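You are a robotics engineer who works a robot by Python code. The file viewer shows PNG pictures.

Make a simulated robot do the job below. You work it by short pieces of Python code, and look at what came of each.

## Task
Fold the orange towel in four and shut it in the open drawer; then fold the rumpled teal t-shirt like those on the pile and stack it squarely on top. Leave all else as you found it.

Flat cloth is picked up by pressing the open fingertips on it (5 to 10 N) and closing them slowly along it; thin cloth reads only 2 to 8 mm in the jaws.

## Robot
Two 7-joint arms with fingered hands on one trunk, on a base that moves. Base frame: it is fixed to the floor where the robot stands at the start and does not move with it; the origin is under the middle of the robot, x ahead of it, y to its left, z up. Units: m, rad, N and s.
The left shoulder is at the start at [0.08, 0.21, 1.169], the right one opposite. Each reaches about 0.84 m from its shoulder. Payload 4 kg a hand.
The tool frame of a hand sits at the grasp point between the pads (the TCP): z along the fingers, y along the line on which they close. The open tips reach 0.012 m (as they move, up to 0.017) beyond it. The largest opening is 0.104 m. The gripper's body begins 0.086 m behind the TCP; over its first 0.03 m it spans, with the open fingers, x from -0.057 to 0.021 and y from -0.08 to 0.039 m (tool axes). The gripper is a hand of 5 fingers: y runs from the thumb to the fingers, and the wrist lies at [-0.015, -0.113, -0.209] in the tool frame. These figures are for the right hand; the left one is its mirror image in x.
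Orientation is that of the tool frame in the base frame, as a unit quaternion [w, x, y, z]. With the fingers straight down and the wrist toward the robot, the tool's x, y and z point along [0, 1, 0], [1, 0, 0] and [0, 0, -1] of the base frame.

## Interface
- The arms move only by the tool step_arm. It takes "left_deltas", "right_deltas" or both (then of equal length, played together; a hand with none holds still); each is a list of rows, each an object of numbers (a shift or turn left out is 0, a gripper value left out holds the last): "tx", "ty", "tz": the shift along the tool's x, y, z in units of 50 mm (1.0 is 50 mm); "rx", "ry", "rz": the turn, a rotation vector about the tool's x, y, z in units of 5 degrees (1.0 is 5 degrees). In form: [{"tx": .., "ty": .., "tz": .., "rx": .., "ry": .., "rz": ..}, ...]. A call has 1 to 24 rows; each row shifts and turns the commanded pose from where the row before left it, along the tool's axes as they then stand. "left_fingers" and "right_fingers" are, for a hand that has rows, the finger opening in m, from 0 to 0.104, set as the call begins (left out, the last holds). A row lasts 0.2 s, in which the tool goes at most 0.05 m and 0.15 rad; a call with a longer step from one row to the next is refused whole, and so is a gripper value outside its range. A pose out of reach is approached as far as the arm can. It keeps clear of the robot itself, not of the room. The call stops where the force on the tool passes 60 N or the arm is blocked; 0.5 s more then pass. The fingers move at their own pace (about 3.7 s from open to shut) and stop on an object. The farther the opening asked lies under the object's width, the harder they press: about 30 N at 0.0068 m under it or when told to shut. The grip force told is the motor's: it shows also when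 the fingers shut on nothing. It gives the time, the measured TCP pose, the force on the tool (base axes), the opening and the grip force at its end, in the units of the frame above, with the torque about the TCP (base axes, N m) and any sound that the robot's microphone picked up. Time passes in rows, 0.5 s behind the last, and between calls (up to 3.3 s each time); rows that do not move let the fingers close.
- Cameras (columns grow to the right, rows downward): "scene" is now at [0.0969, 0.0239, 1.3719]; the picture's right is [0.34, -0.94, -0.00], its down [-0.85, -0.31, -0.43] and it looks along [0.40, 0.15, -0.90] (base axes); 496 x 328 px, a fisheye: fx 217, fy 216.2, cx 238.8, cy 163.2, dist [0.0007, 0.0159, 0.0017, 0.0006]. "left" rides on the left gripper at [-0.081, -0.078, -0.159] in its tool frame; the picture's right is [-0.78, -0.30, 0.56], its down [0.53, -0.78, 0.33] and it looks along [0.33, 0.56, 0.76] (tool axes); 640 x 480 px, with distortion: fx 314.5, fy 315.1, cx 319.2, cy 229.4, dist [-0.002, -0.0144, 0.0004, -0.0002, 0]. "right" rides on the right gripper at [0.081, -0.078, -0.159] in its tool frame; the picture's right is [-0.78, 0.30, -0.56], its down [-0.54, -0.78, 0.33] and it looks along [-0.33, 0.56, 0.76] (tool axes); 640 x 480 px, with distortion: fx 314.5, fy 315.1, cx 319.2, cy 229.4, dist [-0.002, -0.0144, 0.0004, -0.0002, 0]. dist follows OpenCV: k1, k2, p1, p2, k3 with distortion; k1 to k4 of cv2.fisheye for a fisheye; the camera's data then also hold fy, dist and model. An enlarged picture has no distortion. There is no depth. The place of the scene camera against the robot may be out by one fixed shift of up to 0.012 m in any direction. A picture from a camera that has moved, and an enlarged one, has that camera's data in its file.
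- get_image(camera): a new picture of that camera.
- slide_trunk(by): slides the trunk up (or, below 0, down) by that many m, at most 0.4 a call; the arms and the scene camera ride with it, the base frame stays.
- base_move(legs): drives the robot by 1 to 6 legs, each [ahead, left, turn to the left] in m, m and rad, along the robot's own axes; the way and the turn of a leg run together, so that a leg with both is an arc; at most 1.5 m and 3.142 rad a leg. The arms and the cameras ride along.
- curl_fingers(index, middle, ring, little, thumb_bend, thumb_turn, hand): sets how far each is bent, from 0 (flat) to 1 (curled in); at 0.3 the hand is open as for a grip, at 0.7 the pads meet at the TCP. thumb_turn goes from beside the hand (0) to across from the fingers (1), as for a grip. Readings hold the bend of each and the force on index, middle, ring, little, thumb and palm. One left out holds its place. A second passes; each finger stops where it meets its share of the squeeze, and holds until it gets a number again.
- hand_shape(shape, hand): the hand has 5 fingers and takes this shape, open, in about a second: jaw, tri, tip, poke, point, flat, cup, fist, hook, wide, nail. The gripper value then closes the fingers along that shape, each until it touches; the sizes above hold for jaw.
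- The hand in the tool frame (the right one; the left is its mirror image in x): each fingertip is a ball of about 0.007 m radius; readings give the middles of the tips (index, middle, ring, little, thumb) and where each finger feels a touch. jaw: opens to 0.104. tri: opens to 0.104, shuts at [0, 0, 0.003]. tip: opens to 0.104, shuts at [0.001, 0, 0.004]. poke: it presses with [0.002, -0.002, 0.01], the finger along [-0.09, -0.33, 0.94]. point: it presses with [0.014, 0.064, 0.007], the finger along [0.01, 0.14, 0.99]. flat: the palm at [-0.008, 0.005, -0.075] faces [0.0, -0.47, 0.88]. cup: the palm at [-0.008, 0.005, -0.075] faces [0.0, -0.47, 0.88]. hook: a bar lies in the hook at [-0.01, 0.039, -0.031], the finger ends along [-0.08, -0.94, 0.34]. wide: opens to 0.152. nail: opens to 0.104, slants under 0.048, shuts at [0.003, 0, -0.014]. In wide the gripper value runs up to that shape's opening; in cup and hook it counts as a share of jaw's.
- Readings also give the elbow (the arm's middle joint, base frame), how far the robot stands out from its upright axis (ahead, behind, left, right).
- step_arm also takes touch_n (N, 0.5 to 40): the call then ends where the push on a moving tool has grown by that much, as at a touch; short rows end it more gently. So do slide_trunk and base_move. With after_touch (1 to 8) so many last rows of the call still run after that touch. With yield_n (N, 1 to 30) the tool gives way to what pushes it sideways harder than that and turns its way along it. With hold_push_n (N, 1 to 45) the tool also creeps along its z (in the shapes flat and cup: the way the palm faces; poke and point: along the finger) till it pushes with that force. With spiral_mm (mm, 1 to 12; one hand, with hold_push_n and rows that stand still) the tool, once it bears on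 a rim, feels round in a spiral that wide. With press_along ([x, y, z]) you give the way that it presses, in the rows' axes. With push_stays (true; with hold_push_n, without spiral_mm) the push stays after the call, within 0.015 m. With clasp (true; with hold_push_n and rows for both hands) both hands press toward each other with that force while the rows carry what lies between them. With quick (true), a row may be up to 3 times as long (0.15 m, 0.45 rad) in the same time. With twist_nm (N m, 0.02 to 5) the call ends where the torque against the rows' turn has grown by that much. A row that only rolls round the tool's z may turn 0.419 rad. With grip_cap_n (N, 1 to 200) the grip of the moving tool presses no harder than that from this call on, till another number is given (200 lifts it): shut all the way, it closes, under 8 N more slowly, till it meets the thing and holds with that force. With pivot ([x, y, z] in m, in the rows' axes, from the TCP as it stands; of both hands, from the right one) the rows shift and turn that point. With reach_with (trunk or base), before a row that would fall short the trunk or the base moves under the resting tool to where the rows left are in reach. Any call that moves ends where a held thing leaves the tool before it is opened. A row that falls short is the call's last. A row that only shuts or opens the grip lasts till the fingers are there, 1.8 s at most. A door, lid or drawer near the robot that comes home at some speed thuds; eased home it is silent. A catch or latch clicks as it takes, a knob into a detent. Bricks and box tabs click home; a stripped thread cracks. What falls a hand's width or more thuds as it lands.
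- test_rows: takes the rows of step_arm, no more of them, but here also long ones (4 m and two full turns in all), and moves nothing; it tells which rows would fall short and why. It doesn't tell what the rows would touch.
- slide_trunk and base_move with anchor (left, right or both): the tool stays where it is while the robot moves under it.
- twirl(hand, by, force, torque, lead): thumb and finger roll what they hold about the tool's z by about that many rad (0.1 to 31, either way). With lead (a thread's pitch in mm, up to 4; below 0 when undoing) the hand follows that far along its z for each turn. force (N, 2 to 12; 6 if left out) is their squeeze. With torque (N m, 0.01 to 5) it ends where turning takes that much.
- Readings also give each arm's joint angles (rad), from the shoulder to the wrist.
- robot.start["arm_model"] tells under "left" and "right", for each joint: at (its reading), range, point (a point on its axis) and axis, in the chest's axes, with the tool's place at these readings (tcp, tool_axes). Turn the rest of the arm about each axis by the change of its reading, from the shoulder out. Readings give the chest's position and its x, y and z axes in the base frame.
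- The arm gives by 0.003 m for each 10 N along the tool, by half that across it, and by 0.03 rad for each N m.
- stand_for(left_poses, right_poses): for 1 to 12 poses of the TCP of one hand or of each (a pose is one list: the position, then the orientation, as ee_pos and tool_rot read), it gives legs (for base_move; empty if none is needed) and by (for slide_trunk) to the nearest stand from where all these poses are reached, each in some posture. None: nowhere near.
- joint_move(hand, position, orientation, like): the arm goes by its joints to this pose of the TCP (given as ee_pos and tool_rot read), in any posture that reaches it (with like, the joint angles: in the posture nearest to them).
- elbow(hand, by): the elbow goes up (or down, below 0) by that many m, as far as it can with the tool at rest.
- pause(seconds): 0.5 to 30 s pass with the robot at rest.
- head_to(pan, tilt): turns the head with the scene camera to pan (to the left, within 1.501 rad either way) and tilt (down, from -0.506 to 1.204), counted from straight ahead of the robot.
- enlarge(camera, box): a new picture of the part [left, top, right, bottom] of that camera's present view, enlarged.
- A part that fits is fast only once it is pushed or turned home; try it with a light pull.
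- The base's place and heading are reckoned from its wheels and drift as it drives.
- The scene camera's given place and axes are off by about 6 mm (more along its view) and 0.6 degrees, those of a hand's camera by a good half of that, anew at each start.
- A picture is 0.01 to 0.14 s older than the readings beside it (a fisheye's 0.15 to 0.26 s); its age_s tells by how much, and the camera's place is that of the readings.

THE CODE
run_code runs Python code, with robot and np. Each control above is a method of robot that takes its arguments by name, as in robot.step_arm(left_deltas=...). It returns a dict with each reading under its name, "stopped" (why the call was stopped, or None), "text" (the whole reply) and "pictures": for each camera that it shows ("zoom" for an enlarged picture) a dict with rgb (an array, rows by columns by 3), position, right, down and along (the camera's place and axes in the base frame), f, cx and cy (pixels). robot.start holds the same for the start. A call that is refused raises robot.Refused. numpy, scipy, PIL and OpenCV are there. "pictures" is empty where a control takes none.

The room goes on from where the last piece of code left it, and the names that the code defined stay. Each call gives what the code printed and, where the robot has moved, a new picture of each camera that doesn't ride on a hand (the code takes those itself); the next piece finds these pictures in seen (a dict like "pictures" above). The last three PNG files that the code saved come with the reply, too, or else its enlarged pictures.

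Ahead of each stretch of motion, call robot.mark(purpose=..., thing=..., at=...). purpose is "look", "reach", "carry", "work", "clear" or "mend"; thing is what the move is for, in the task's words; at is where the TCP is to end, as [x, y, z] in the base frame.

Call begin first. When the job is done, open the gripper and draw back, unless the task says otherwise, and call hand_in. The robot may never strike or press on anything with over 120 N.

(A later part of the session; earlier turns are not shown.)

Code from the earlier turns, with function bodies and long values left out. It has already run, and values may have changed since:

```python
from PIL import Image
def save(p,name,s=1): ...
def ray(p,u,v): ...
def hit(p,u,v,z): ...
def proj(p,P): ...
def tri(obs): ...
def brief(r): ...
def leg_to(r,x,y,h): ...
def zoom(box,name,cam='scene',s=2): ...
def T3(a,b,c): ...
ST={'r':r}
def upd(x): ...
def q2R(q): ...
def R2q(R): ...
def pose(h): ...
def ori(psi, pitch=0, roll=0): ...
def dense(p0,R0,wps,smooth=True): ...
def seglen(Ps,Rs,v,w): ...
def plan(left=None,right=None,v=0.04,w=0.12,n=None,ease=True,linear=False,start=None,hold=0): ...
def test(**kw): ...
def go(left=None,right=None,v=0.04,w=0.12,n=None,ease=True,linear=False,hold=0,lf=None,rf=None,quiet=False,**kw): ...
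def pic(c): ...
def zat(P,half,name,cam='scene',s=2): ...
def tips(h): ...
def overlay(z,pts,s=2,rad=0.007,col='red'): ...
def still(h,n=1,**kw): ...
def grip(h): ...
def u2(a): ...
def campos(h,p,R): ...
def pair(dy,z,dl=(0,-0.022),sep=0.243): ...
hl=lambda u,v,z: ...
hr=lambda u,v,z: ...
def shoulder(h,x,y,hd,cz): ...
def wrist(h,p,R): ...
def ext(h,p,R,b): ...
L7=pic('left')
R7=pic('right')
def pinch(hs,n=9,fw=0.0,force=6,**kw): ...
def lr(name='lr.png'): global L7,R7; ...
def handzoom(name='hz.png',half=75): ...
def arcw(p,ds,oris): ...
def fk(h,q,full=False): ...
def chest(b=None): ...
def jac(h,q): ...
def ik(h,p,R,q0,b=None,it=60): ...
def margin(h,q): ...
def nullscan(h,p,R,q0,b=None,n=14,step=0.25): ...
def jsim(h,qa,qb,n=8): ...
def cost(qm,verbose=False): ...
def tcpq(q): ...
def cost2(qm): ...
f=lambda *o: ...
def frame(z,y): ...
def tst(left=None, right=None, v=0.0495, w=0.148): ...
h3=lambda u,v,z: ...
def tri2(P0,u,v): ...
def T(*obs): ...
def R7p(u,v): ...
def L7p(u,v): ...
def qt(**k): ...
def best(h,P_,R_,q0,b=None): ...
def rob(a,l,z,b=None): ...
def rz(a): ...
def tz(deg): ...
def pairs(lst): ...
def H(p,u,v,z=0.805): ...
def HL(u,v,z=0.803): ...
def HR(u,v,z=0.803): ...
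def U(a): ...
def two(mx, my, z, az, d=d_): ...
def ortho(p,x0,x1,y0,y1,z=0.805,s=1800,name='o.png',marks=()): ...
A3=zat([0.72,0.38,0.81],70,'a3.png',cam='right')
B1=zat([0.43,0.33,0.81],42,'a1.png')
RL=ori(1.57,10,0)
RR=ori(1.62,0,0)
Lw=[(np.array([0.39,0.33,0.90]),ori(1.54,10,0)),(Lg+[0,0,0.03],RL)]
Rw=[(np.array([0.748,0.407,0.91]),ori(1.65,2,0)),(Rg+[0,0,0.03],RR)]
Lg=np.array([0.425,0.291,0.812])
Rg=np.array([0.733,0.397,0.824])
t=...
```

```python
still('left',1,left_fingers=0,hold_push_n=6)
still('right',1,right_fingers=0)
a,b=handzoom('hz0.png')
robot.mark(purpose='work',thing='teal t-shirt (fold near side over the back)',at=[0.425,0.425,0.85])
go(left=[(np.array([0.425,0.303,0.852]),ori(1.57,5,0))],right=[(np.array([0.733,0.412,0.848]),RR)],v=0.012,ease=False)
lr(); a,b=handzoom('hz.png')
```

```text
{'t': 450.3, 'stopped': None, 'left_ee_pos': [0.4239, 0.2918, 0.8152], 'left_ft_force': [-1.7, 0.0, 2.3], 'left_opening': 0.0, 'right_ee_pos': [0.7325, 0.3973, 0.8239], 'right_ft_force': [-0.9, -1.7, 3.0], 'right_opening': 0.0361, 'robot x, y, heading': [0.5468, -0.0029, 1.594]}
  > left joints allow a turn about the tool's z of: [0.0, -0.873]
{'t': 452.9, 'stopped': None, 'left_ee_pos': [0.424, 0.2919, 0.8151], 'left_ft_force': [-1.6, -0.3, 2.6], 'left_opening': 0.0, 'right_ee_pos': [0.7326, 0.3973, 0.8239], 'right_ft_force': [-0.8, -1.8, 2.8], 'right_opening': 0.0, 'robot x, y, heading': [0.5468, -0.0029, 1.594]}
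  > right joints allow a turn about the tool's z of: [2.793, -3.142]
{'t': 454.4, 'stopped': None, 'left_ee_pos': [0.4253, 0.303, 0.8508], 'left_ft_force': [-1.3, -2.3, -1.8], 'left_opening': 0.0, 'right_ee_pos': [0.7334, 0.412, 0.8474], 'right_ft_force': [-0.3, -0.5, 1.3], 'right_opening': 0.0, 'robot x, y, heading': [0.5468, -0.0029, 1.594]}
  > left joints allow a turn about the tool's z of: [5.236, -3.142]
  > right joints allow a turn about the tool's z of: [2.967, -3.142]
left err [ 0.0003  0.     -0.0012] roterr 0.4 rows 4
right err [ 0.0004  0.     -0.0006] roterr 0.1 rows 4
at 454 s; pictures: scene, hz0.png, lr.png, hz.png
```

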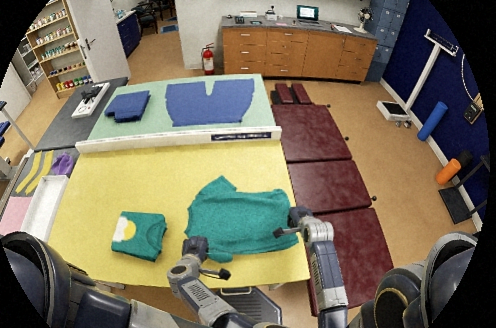

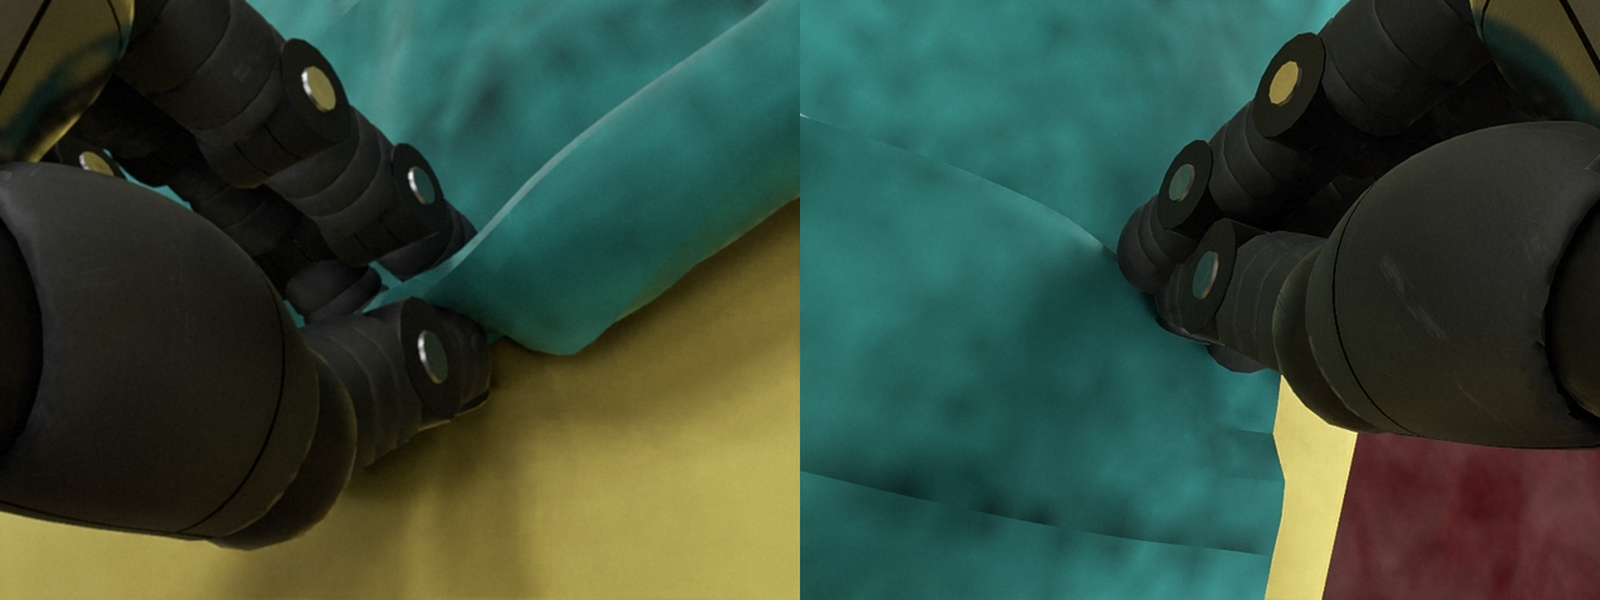

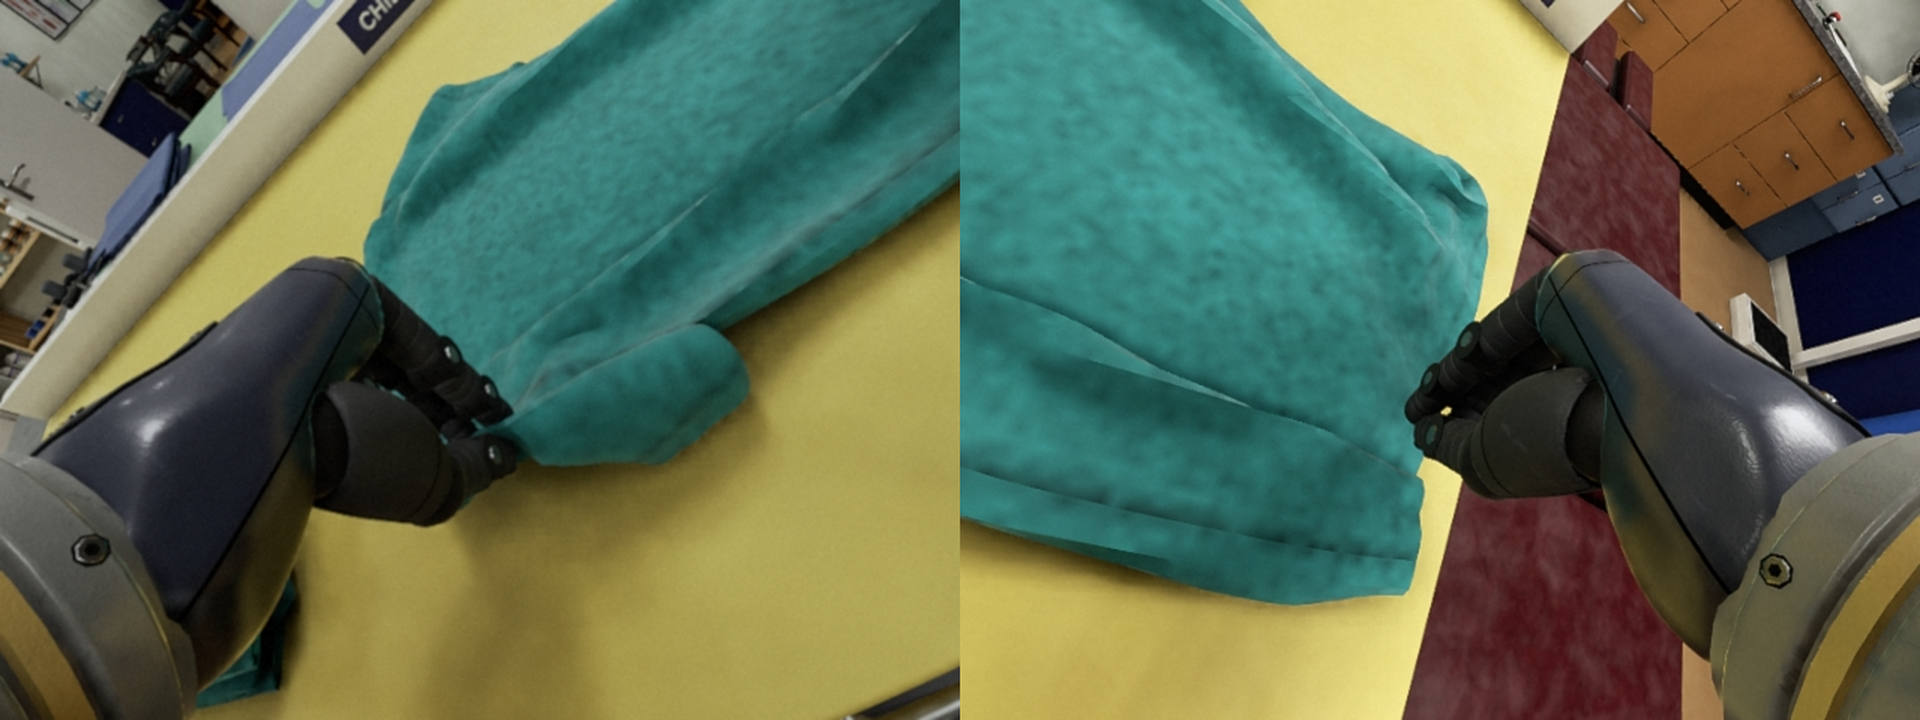

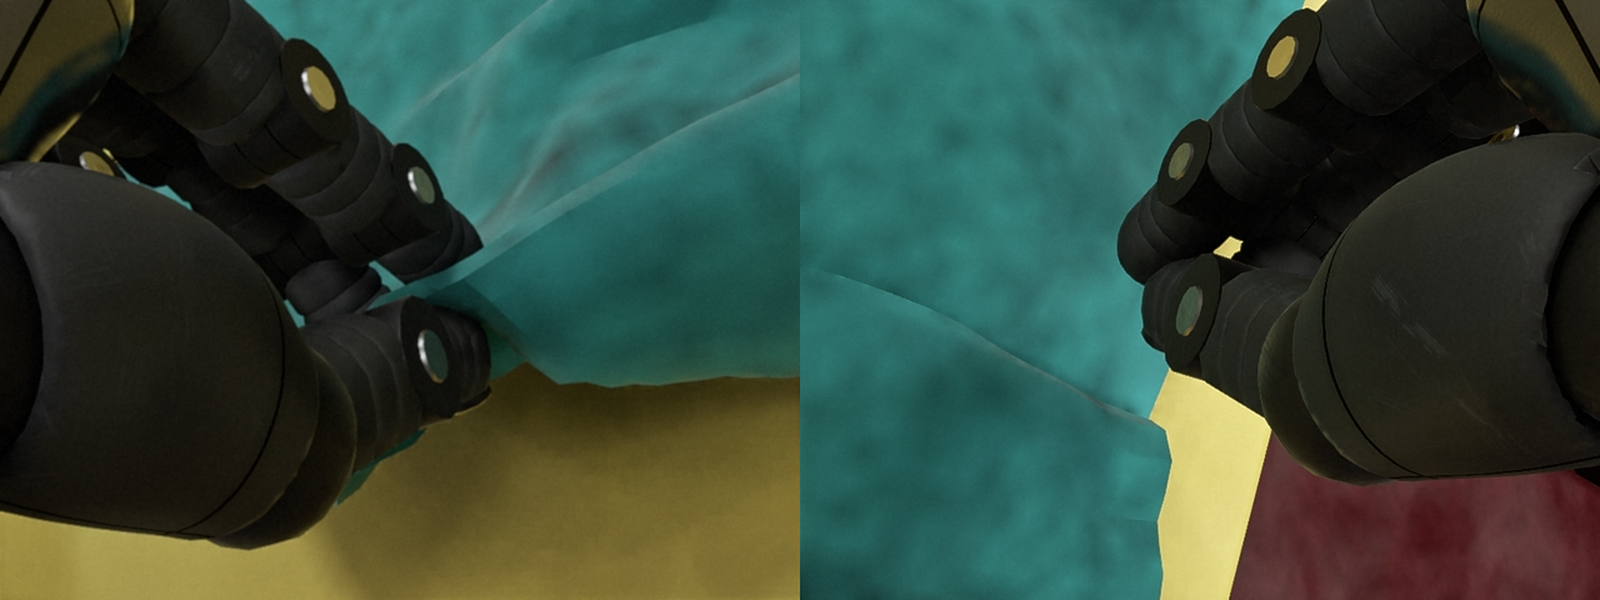

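```python
robot.mark(purpose='mend',thing='teal t-shirt (near hem pleat)',at=[0.729,0.392,0.819])
Rg=np.array([0.729,0.392,0.8188])
go(right=[(Rg+[0,0.003,0.02],RR)],n=5,rf=0.036)
go(right=[(Rg,RR)],v=0.01,ease=False)
zat(pose('right')[0],75,'a1.png','right',s=1)
still('right',1,right_fingers=0)
zat(pose('right')[0],75,'a2.png','right',s=1)
Image.fromarray(np.hstack([np.array(Image.open('a1.png')),np.array(Image.open('a2.png'))])).resize((1600,600)).save('hz.png')
```

```text
{'t': 455.8, 'stopped': None, 'left_ee_pos': [0.4251, 0.303, 0.8506], 'left_ft_force': [-1.4, -2.2, -2.0], 'left_opening': 0.0, 'right_ee_pos': [0.7289, 0.3952, 0.8394], 'right_ft_force': [-1.6, -0.5, 0.4], 'right_opening': 0.0357, 'robot x, y, heading': [0.5468, -0.0029, 1.594]}
  > right joints allow a turn about the tool's z of: [2.793, -3.142]
right err [-0.0001  0.0002  0.0006] roterr 0.1 rows 5
{'t': 456.8, 'stopped': None, 'left_ee_pos': [0.4252, 0.303, 0.8506], 'left_ft_force': [-1.6, -2.3, -1.8], 'left_opening': 0.0, 'right_ee_pos': [0.7288, 0.3924, 0.8188], 'right_ft_force': [-0.4, -1.5, 1.3], 'right_opening': 0.0357, 'robot x, y, heading': [0.5468, -0.0029, 1.594]}
  > right joints allow a turn about the tool's z of: [2.793, -3.142]
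right err [-0.0002  0.0004  0.    ] roterr 0.3 rows 3
{'t': 458.9, 'stopped': None, 'left_ee_pos': [0.4252, 0.3029, 0.8506], 'left_ft_force': [-1.4, -2.3, -1.9], 'left_opening': 0.0, 'right_ee_pos': [0.7294, 0.392, 0.8184], 'right_ft_force': [-0.3, -1.9, 1.2], 'right_opening': 0.0, 'robot x, y, heading': [0.5468, -0.0029, 1.594]}
  > right joints allow a turn about the tool's z of: [2.793, -3.142]
at 459 s; pictures: scene, a1.png, a2.png, hz.png
```

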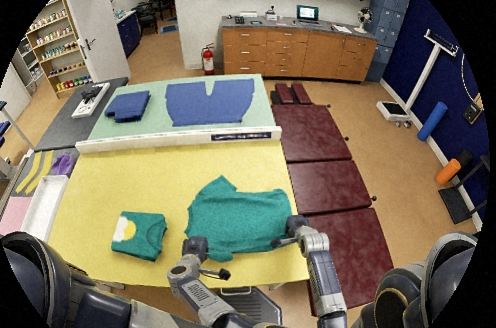

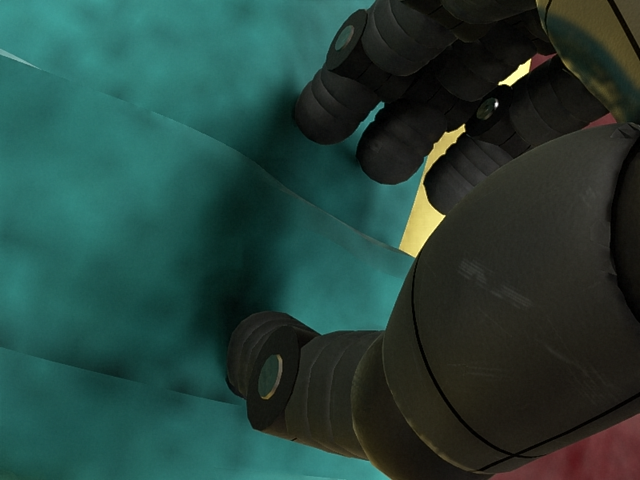

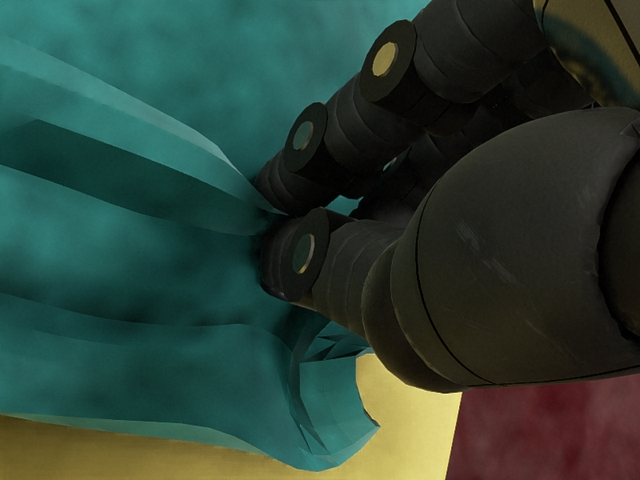

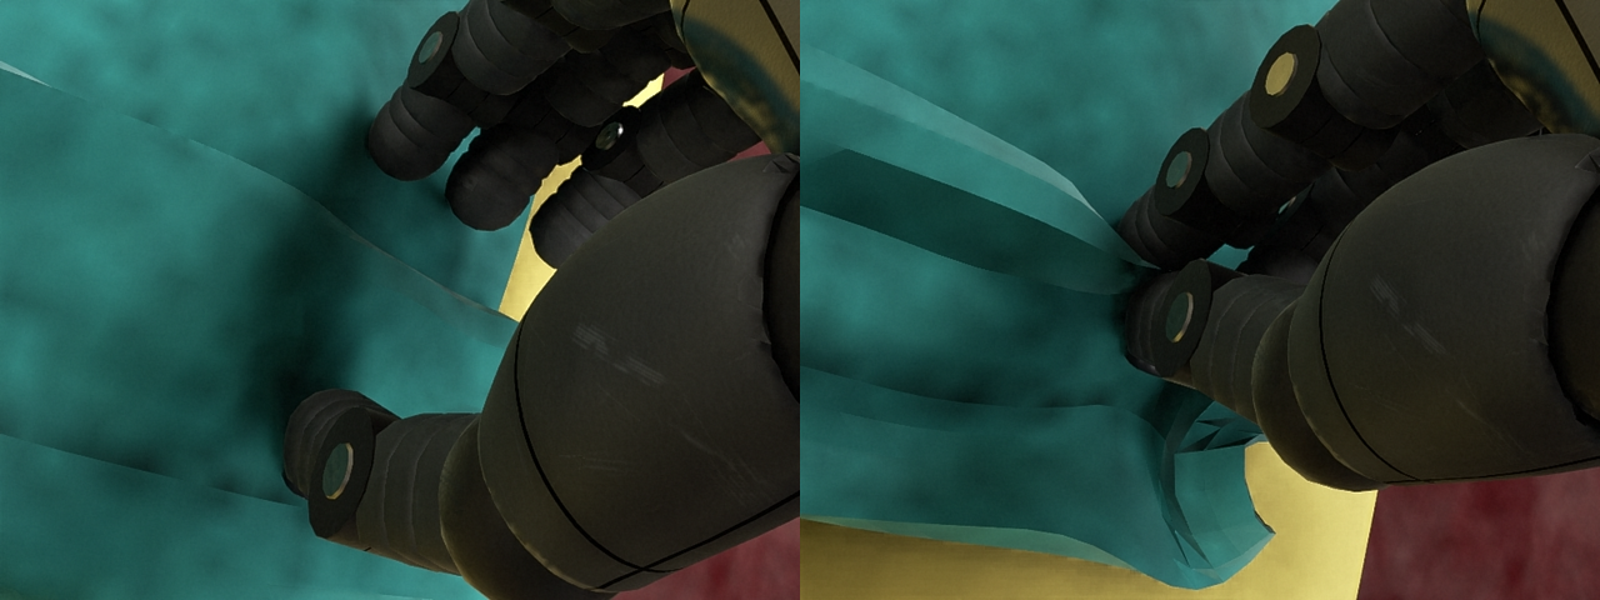

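```python
robot.mark(purpose='work',thing='teal t-shirt (fold near side over the back)',at=[0.425,0.425,0.85])
go(left=[(np.array([0.425,0.325,0.872]),ori(1.57,1,0))],right=[(np.array([0.729,0.414,0.846]),RR)],v=0.012,ease=False)
lr(); Zs=zat([0.56,0.44,0.8],75,'z.png'); a=zat([0.73,0.40,0.82],90,'a1.png','right')
```

```text
{'t': 461.0, 'stopped': None, 'left_ee_pos': [0.4254, 0.3246, 0.8718], 'left_ft_force': [0.4, -0.8, -0.1], 'left_opening': 0.0, 'right_ee_pos': [0.7284, 0.414, 0.8453], 'right_ft_force': [-0.8, -1.7, -1.0], 'right_opening': 0.0, 'robot x, y, heading': [0.5468, -0.0029, 1.594]}
  > left joints allow a turn about the tool's z of: [4.887, -0.349]
  > right joints allow a turn about the tool's z of: [2.967, -3.142]
left err [ 0.0004 -0.0004 -0.0002] roterr 0.2 rows 3
right err [-0.0006  0.     -0.0007] roterr 0.4 rows 3
at 461 s; pictures: scene, lr.png, z.png, a1.png
```

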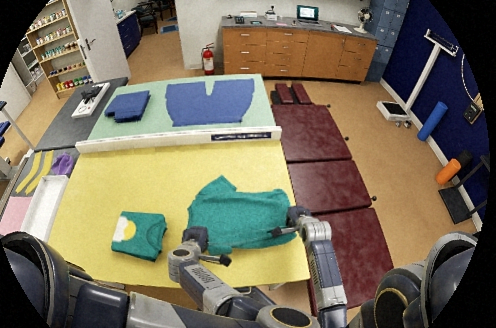

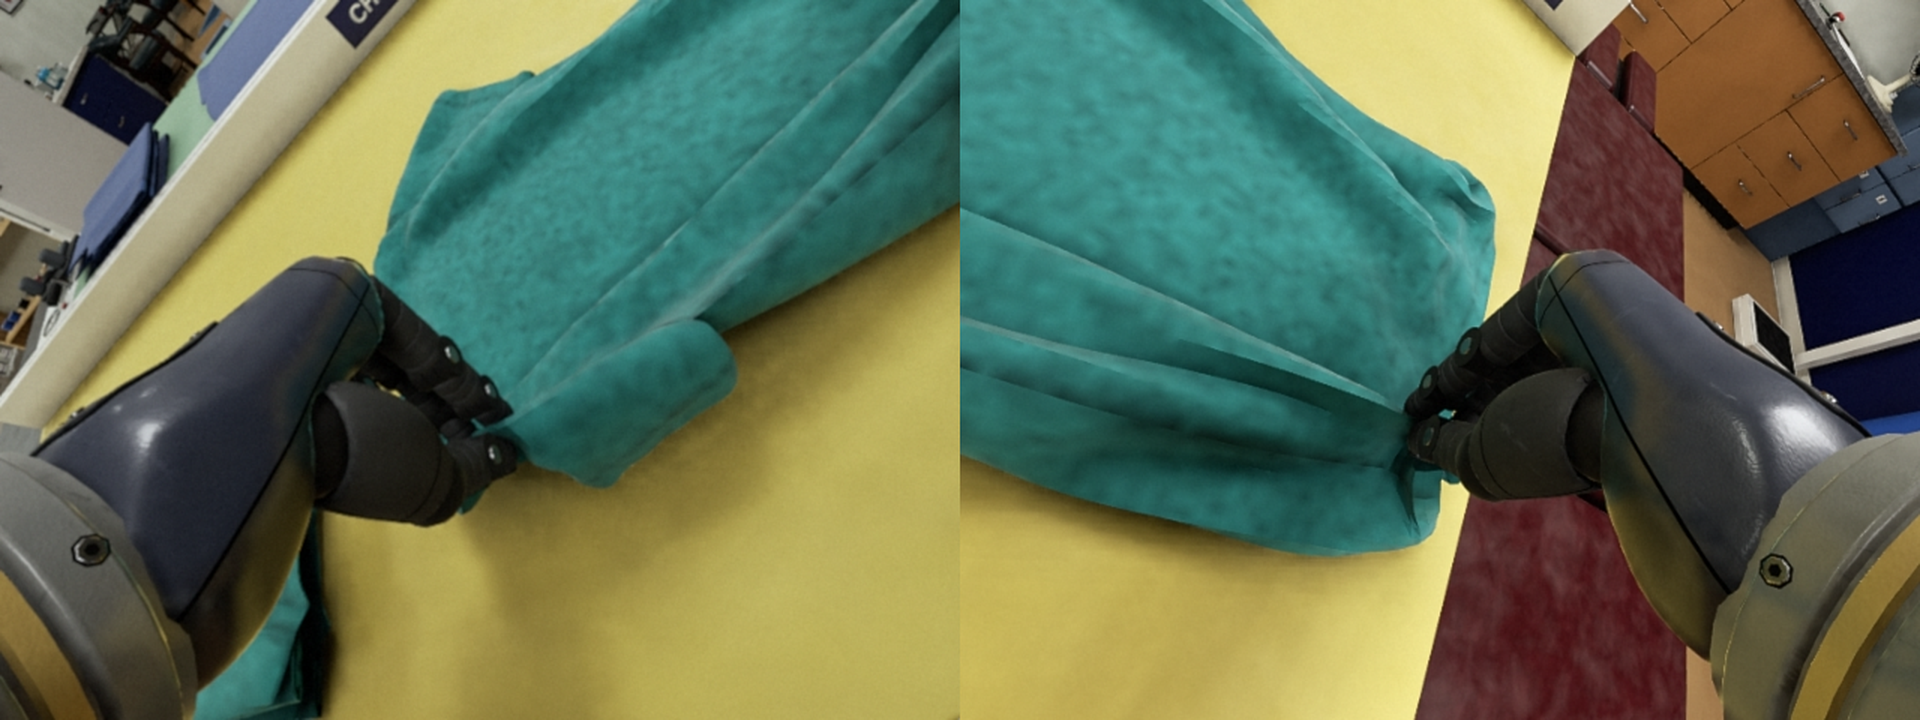

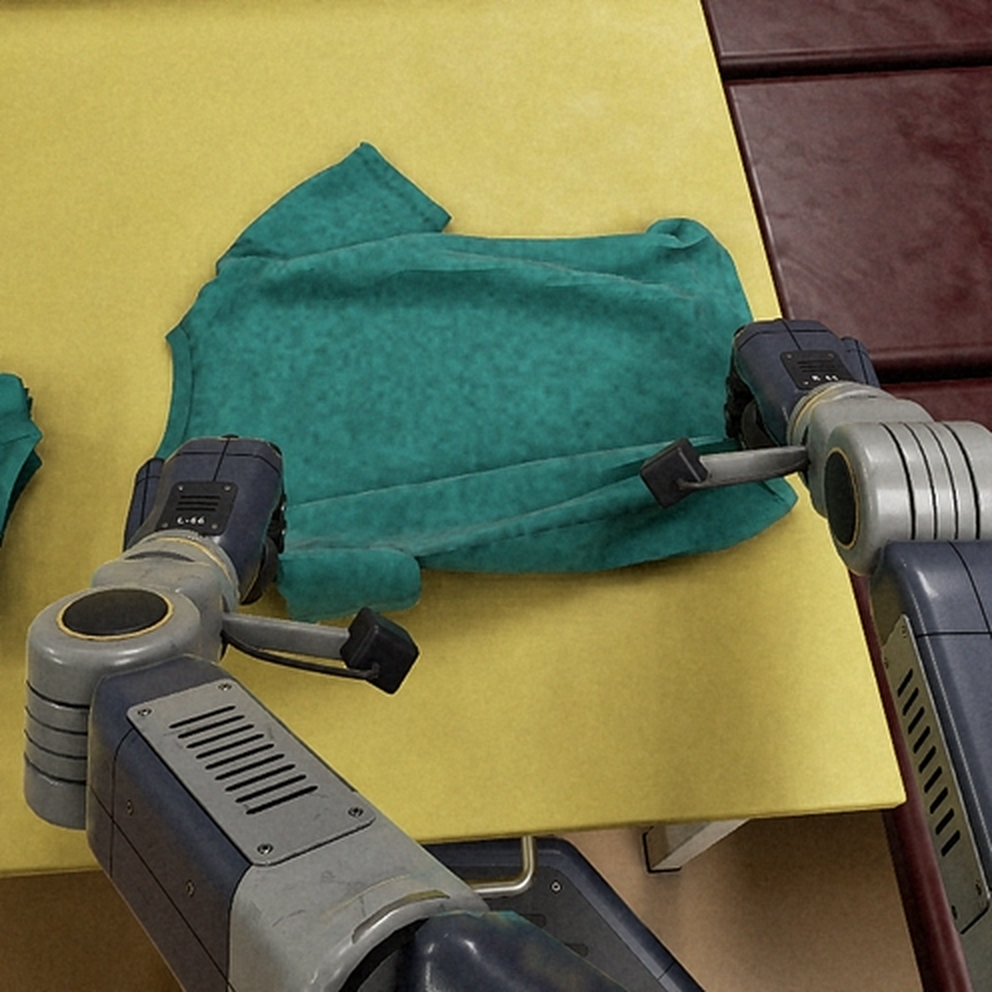

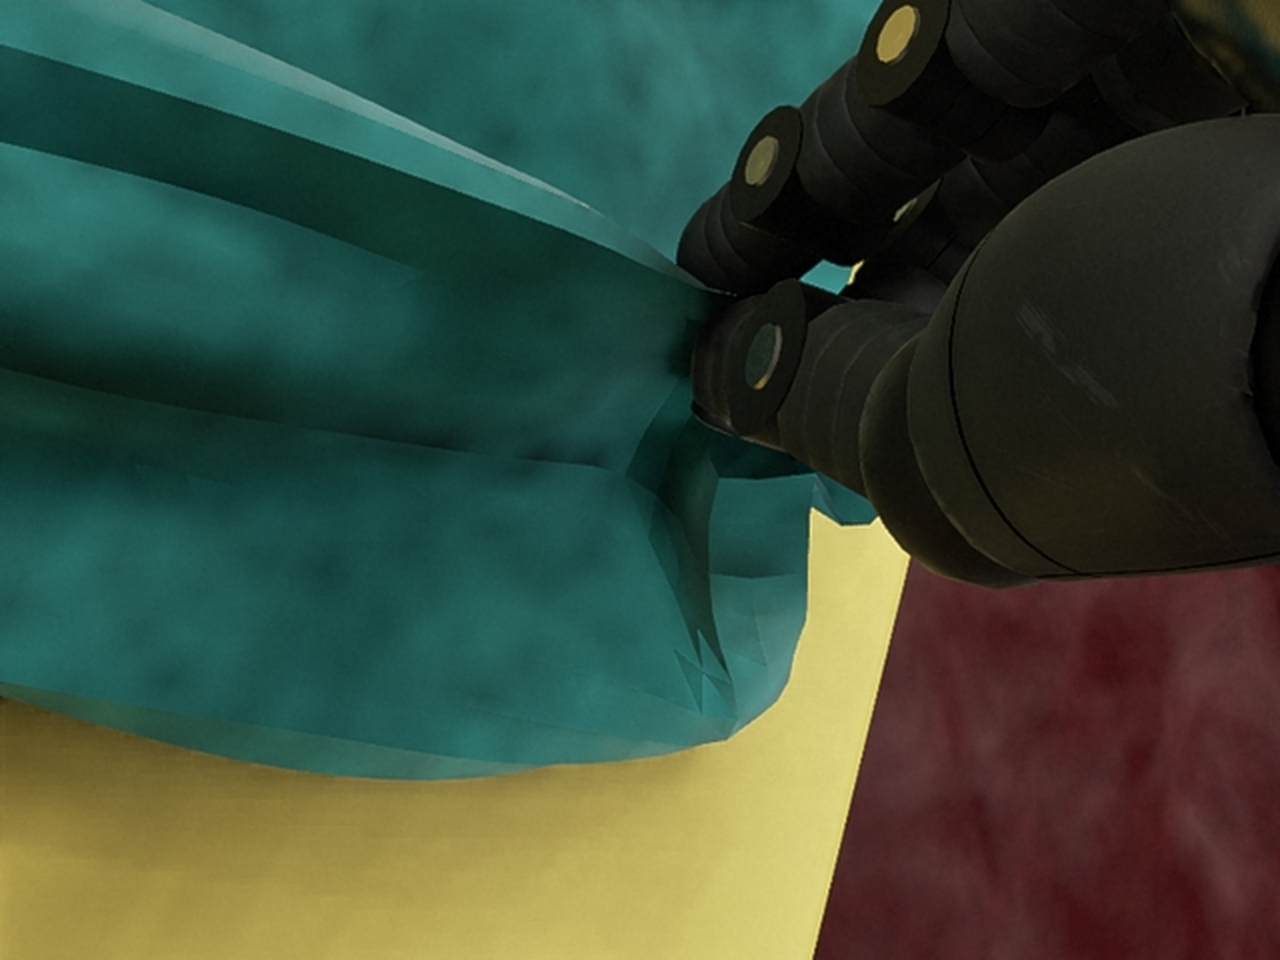

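```python
print(ST['r']['left_joint angles'],ST['r']['left_elbow'])
Lw=[(np.array([0.425,0.365,0.885]),ori(1.57,-6,0)),(np.array([0.425,0.398,0.875]),ori(1.57,-11,0))]
Rw=[(np.array([0.728,0.438,0.856]),RR),(np.array([0.727,0.46,0.853]),RR)]
t=test(left=Lw+[(np.array([0.425,0.425,0.85]),ori(1.57,-15,0))],right=Rw+[(np.array([0.726,0.48,0.84]),RR)],v=0.014,ease=False)
if 'every row is in reach' in t['text']:
    go(left=Lw,right=Rw,v=0.014,ease=False)
    lr(); Zs=zat([0.56,0.44,0.8],75,'z.png'); ortho(Zs,0.22,0.86,0.2,0.76,z=0.81)
    print(ST['r']['left_joint angles'],ST['r']['left_elbow'])
```

```text
[1.529, -1.08, -0.522, 1.829, 0.309, -0.658, -1.562] [0.61, 0.061, 1.252]
9 rows: every row is in reach
left fingertips at the last pose, as now bent (base frame): [[0.432, 0.429, 0.844], [0.414, 0.426, 0.845], [0.398, 0.424, 0.85], [0.383, 0.431, 0.862], [0.426, 0.416, 0.849]]
right fingertips at the last pose, as now bent (base frame): [[0.719, 0.485, 0.836], [0.738, 0.482, 0.838], [0.753, 0.482, 0.84], [0.769, 0.484, 0.853], [0.727, 0.474, 0.838]]
{'t': 463.1, 'stopped': None, 'left_ee_pos': [0.4249, 0.3981, 0.8753], 'left_ft_force': [-2.0, -1.8, 0.6], 'left_opening': 0.0, 'right_ee_pos': [0.7273, 0.4603, 0.854], 'right_ft_force': [1.3, -1.7, 1.0], 'right_opening': 0.0, 'robot x, y, heading': [0.5468, -0.0029, 1.594]}
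  > left joints allow a turn about the tool's z of: [0.698, -0.175]
  > right joints allow a turn about the tool's z of: [2.967, -3.142]
left err [-0.0001  0.0001  0.0003] roterr 0.2 rows 6
right err [0.0003 0.0003 0.001 ] roterr 0.2 rows 6
[1.847, -1.077, -0.894, 1.649, -0.466, -0.738, -1.042] [0.599, 0.141, 1.246]
at 463 s; pictures: scene, lr.png, z.png, o.png
```

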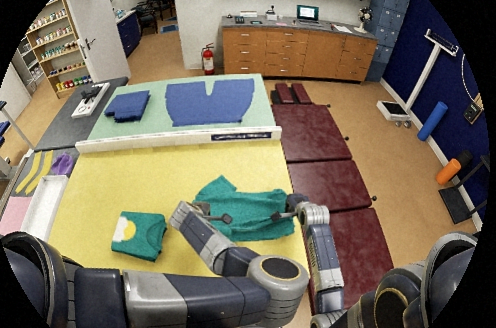

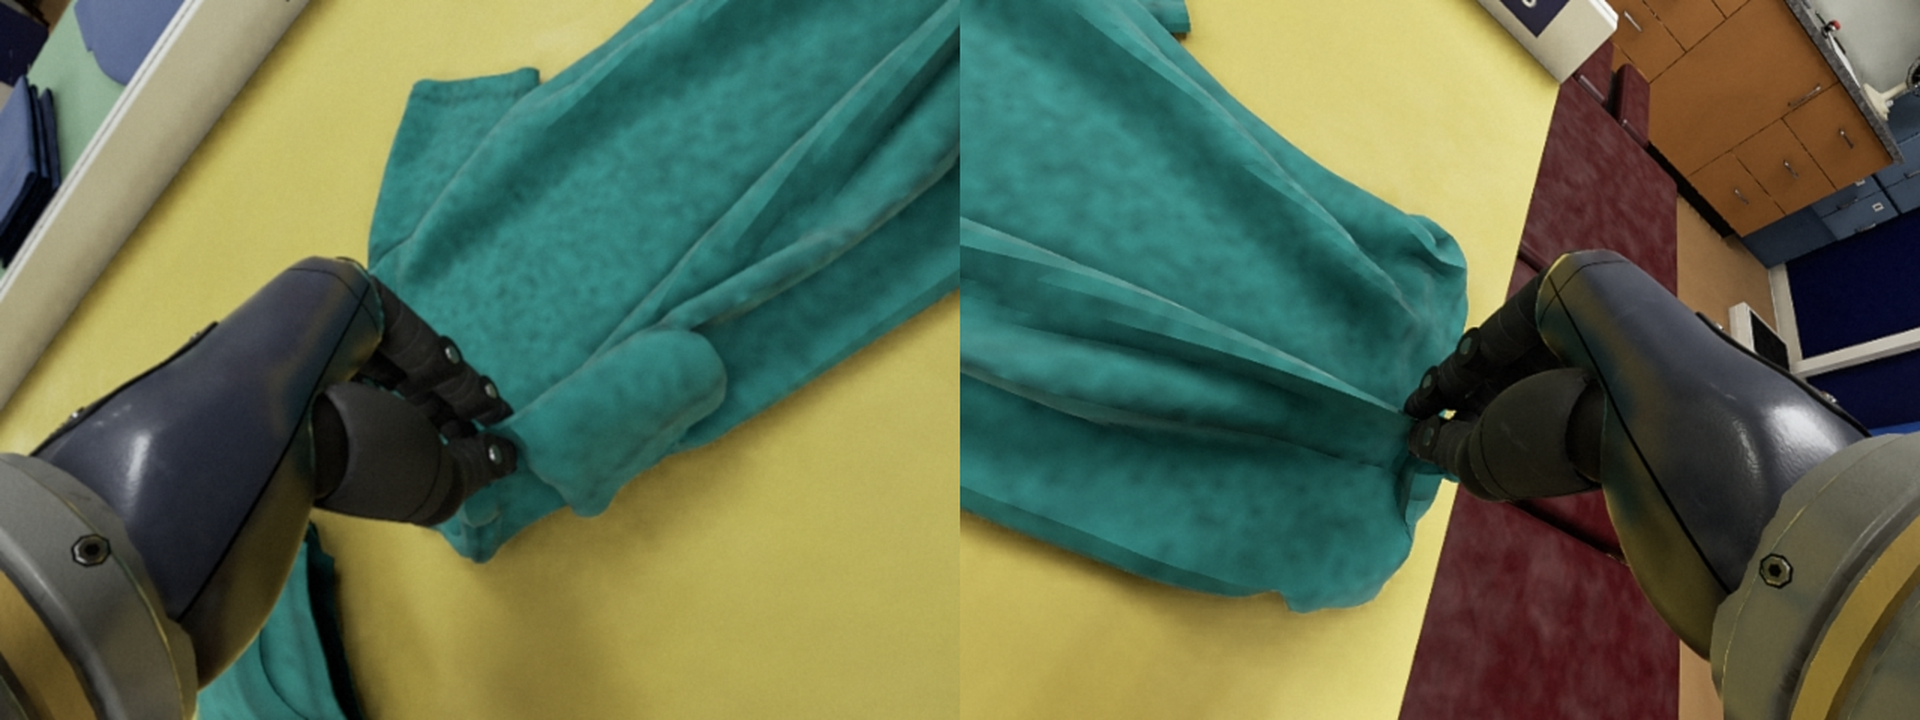

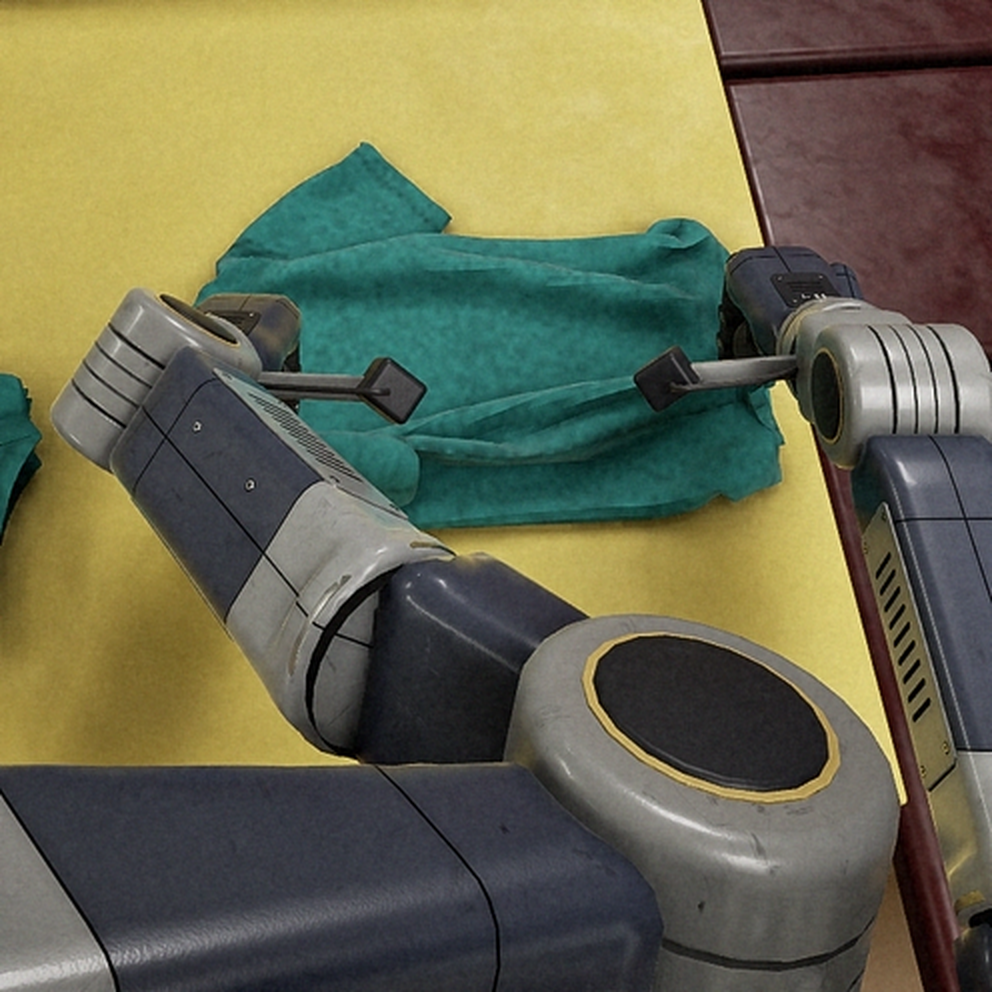

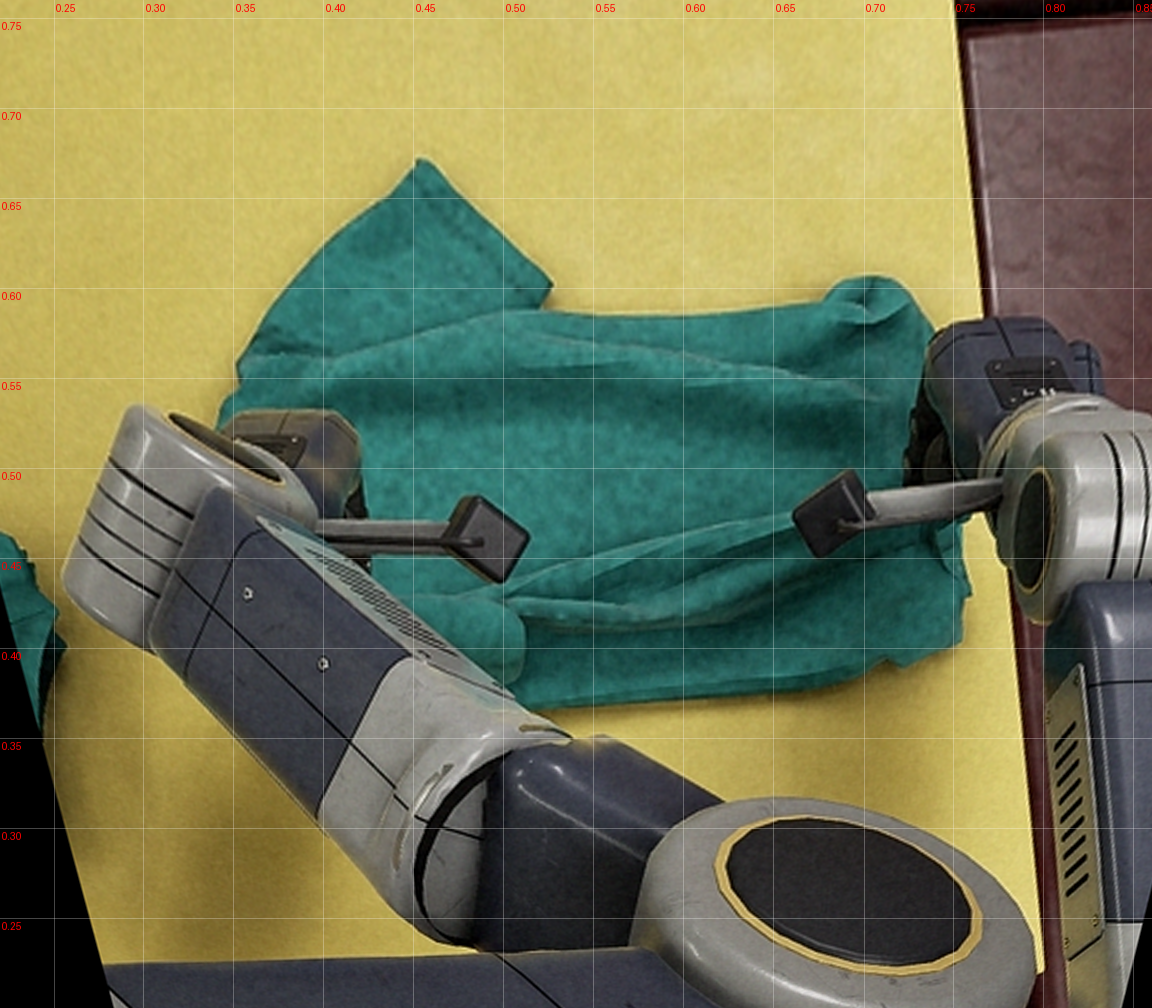

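```python
print('left', [HL(u,v,0.806) for u,v in [(480,562),(500,538),(560,512),(700,445),(800,388),(950,298)]])
print('right',[HR(u,v,0.806) for u,v in [(965,520),(1100,557),(1200,585),(1280,594),(1295,611),(1370,603),(1405,560)]])
print('pile', [HL(u,v,0.83) for u,v in [(310,525),(335,560),(355,700)]])
a=zat([0.41,0.38,0.83],110,'a1.png','left')
a=zat([0.72,0.41,0.82],110,'a2.png','right')
```

```text
left [array([0.358, 0.357, 0.806]), array([0.375, 0.363, 0.806]), array([0.413, 0.361, 0.806]), array([0.489, 0.36 , 0.806]), array([0.536, 0.362, 0.806]), array([0.598, 0.365, 0.806])]
right [array([0.613, 0.37 , 0.806]), array([0.652, 0.376, 0.806]), array([0.686, 0.381, 0.806]), array([0.714, 0.389, 0.806]), array([0.723, 0.386, 0.806]), array([0.752, 0.4  , 0.806]), array([0.761, 0.422, 0.806])]
pile [array([0.269, 0.418, 0.83 ]), array([0.282, 0.392, 0.83 ]), array([0.268, 0.322, 0.83 ])]
at 463 s; pictures: a1.png, a2.png
```

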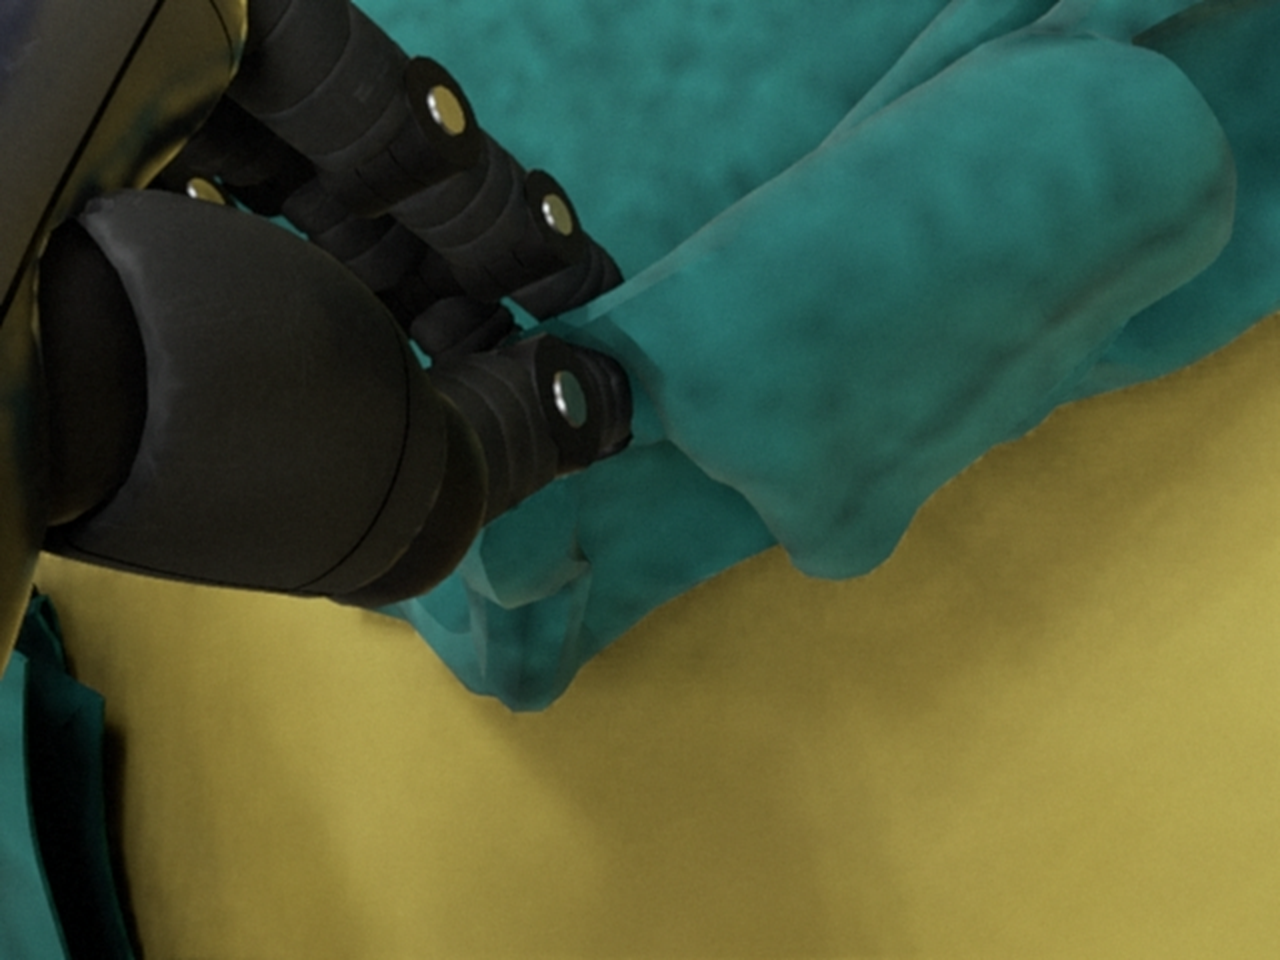

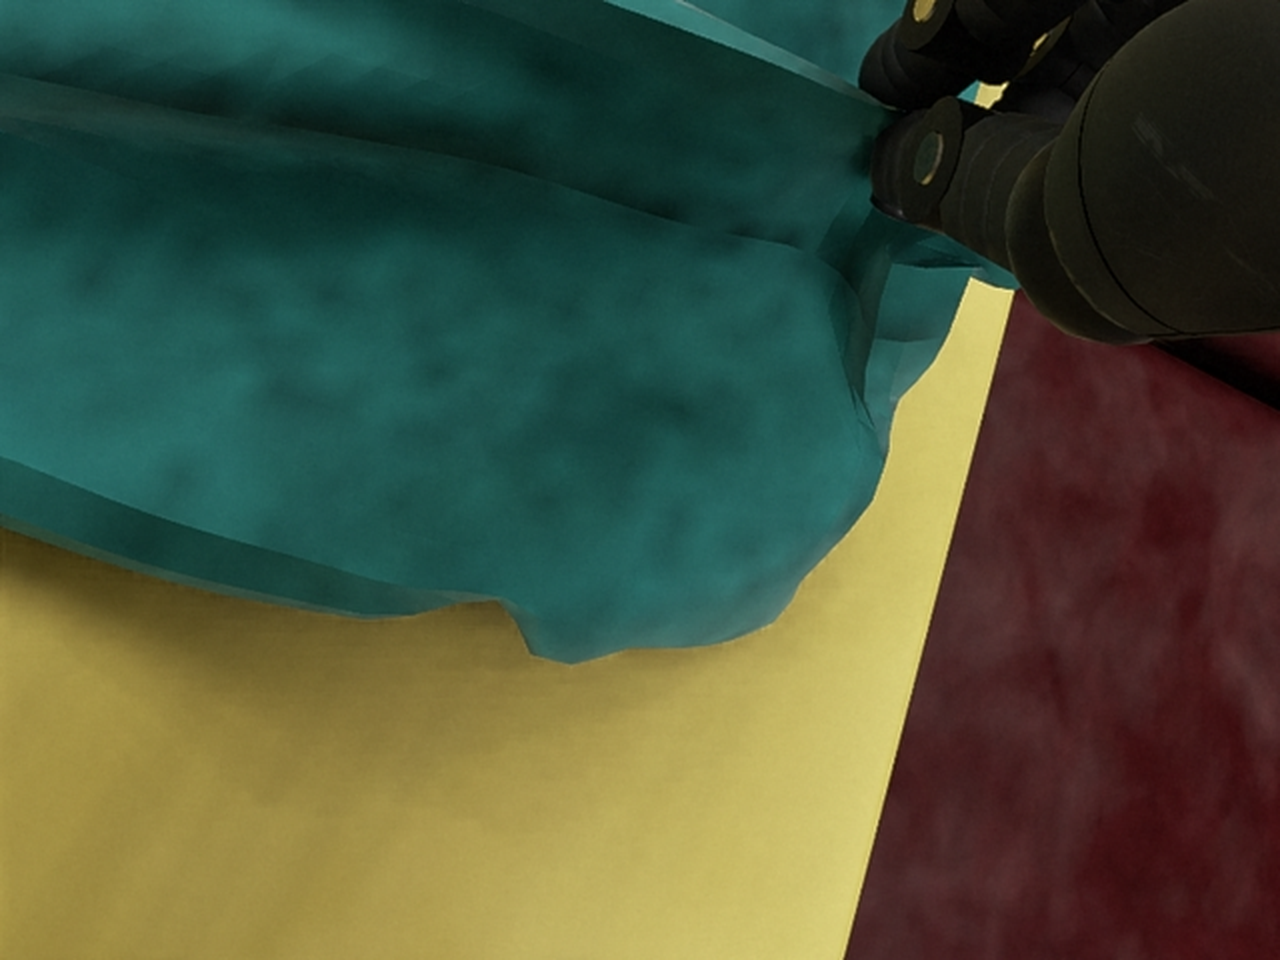

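```python
Lw=[(np.array([0.425,0.42,0.858]),ori(1.57,-11,0)),(np.array([0.425,0.432,0.838]),ori(1.57,-10,0))]
Rw=[(np.array([0.728,0.465,0.842]),RR),(np.array([0.729,0.467,0.829]),RR)]
t=test(left=Lw,right=Rw,v=0.012,ease=False)
if 'every row is in reach' in t['text']:
    go(left=Lw,right=Rw,v=0.012,ease=False)
    lr()
    print('left', [HL(u,v,0.806) for u,v in [(480,562),(560,512),(700,445),(800,388),(950,298)]])
```

```text
5 rows: every row is in reach
left fingertips at the last pose, as now bent (base frame): [[0.432, 0.436, 0.832], [0.414, 0.433, 0.832], [0.398, 0.431, 0.838], [0.383, 0.436, 0.85], [0.426, 0.423, 0.836]]
right fingertips at the last pose, as now bent (base frame): [[0.722, 0.472, 0.824], [0.741, 0.469, 0.826], [0.756, 0.468, 0.828], [0.772, 0.471, 0.841], [0.729, 0.461, 0.826]]
{'t': 464.6, 'stopped': None, 'left_ee_pos': [0.4251, 0.4322, 0.8378], 'left_ft_force': [-0.6, -1.5, 1.8], 'left_opening': 0.0, 'right_ee_pos': [0.7288, 0.4673, 0.8291], 'right_ft_force': [2.0, -0.8, 0.8], 'right_opening': 0.0, 'robot x, y, heading': [0.5468, -0.0029, 1.594]}
  > left joints allow a turn about the tool's z of: [0.349, -0.349]
  > right joints allow a turn about the tool's z of: [2.793, -2.967]
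left err [ 0.0001  0.0002 -0.0002] roterr 0.5 rows 5
right err [-0.0002  0.0003  0.0001] roterr 0.4 rows 5
left [array([0.382, 0.39 , 0.806]), array([0.428, 0.394, 0.806]), array([0.492, 0.393, 0.806]), array([0.531, 0.395, 0.806]), array([0.584, 0.398, 0.806])]
at 465 s; pictures: scene, lr.png
```

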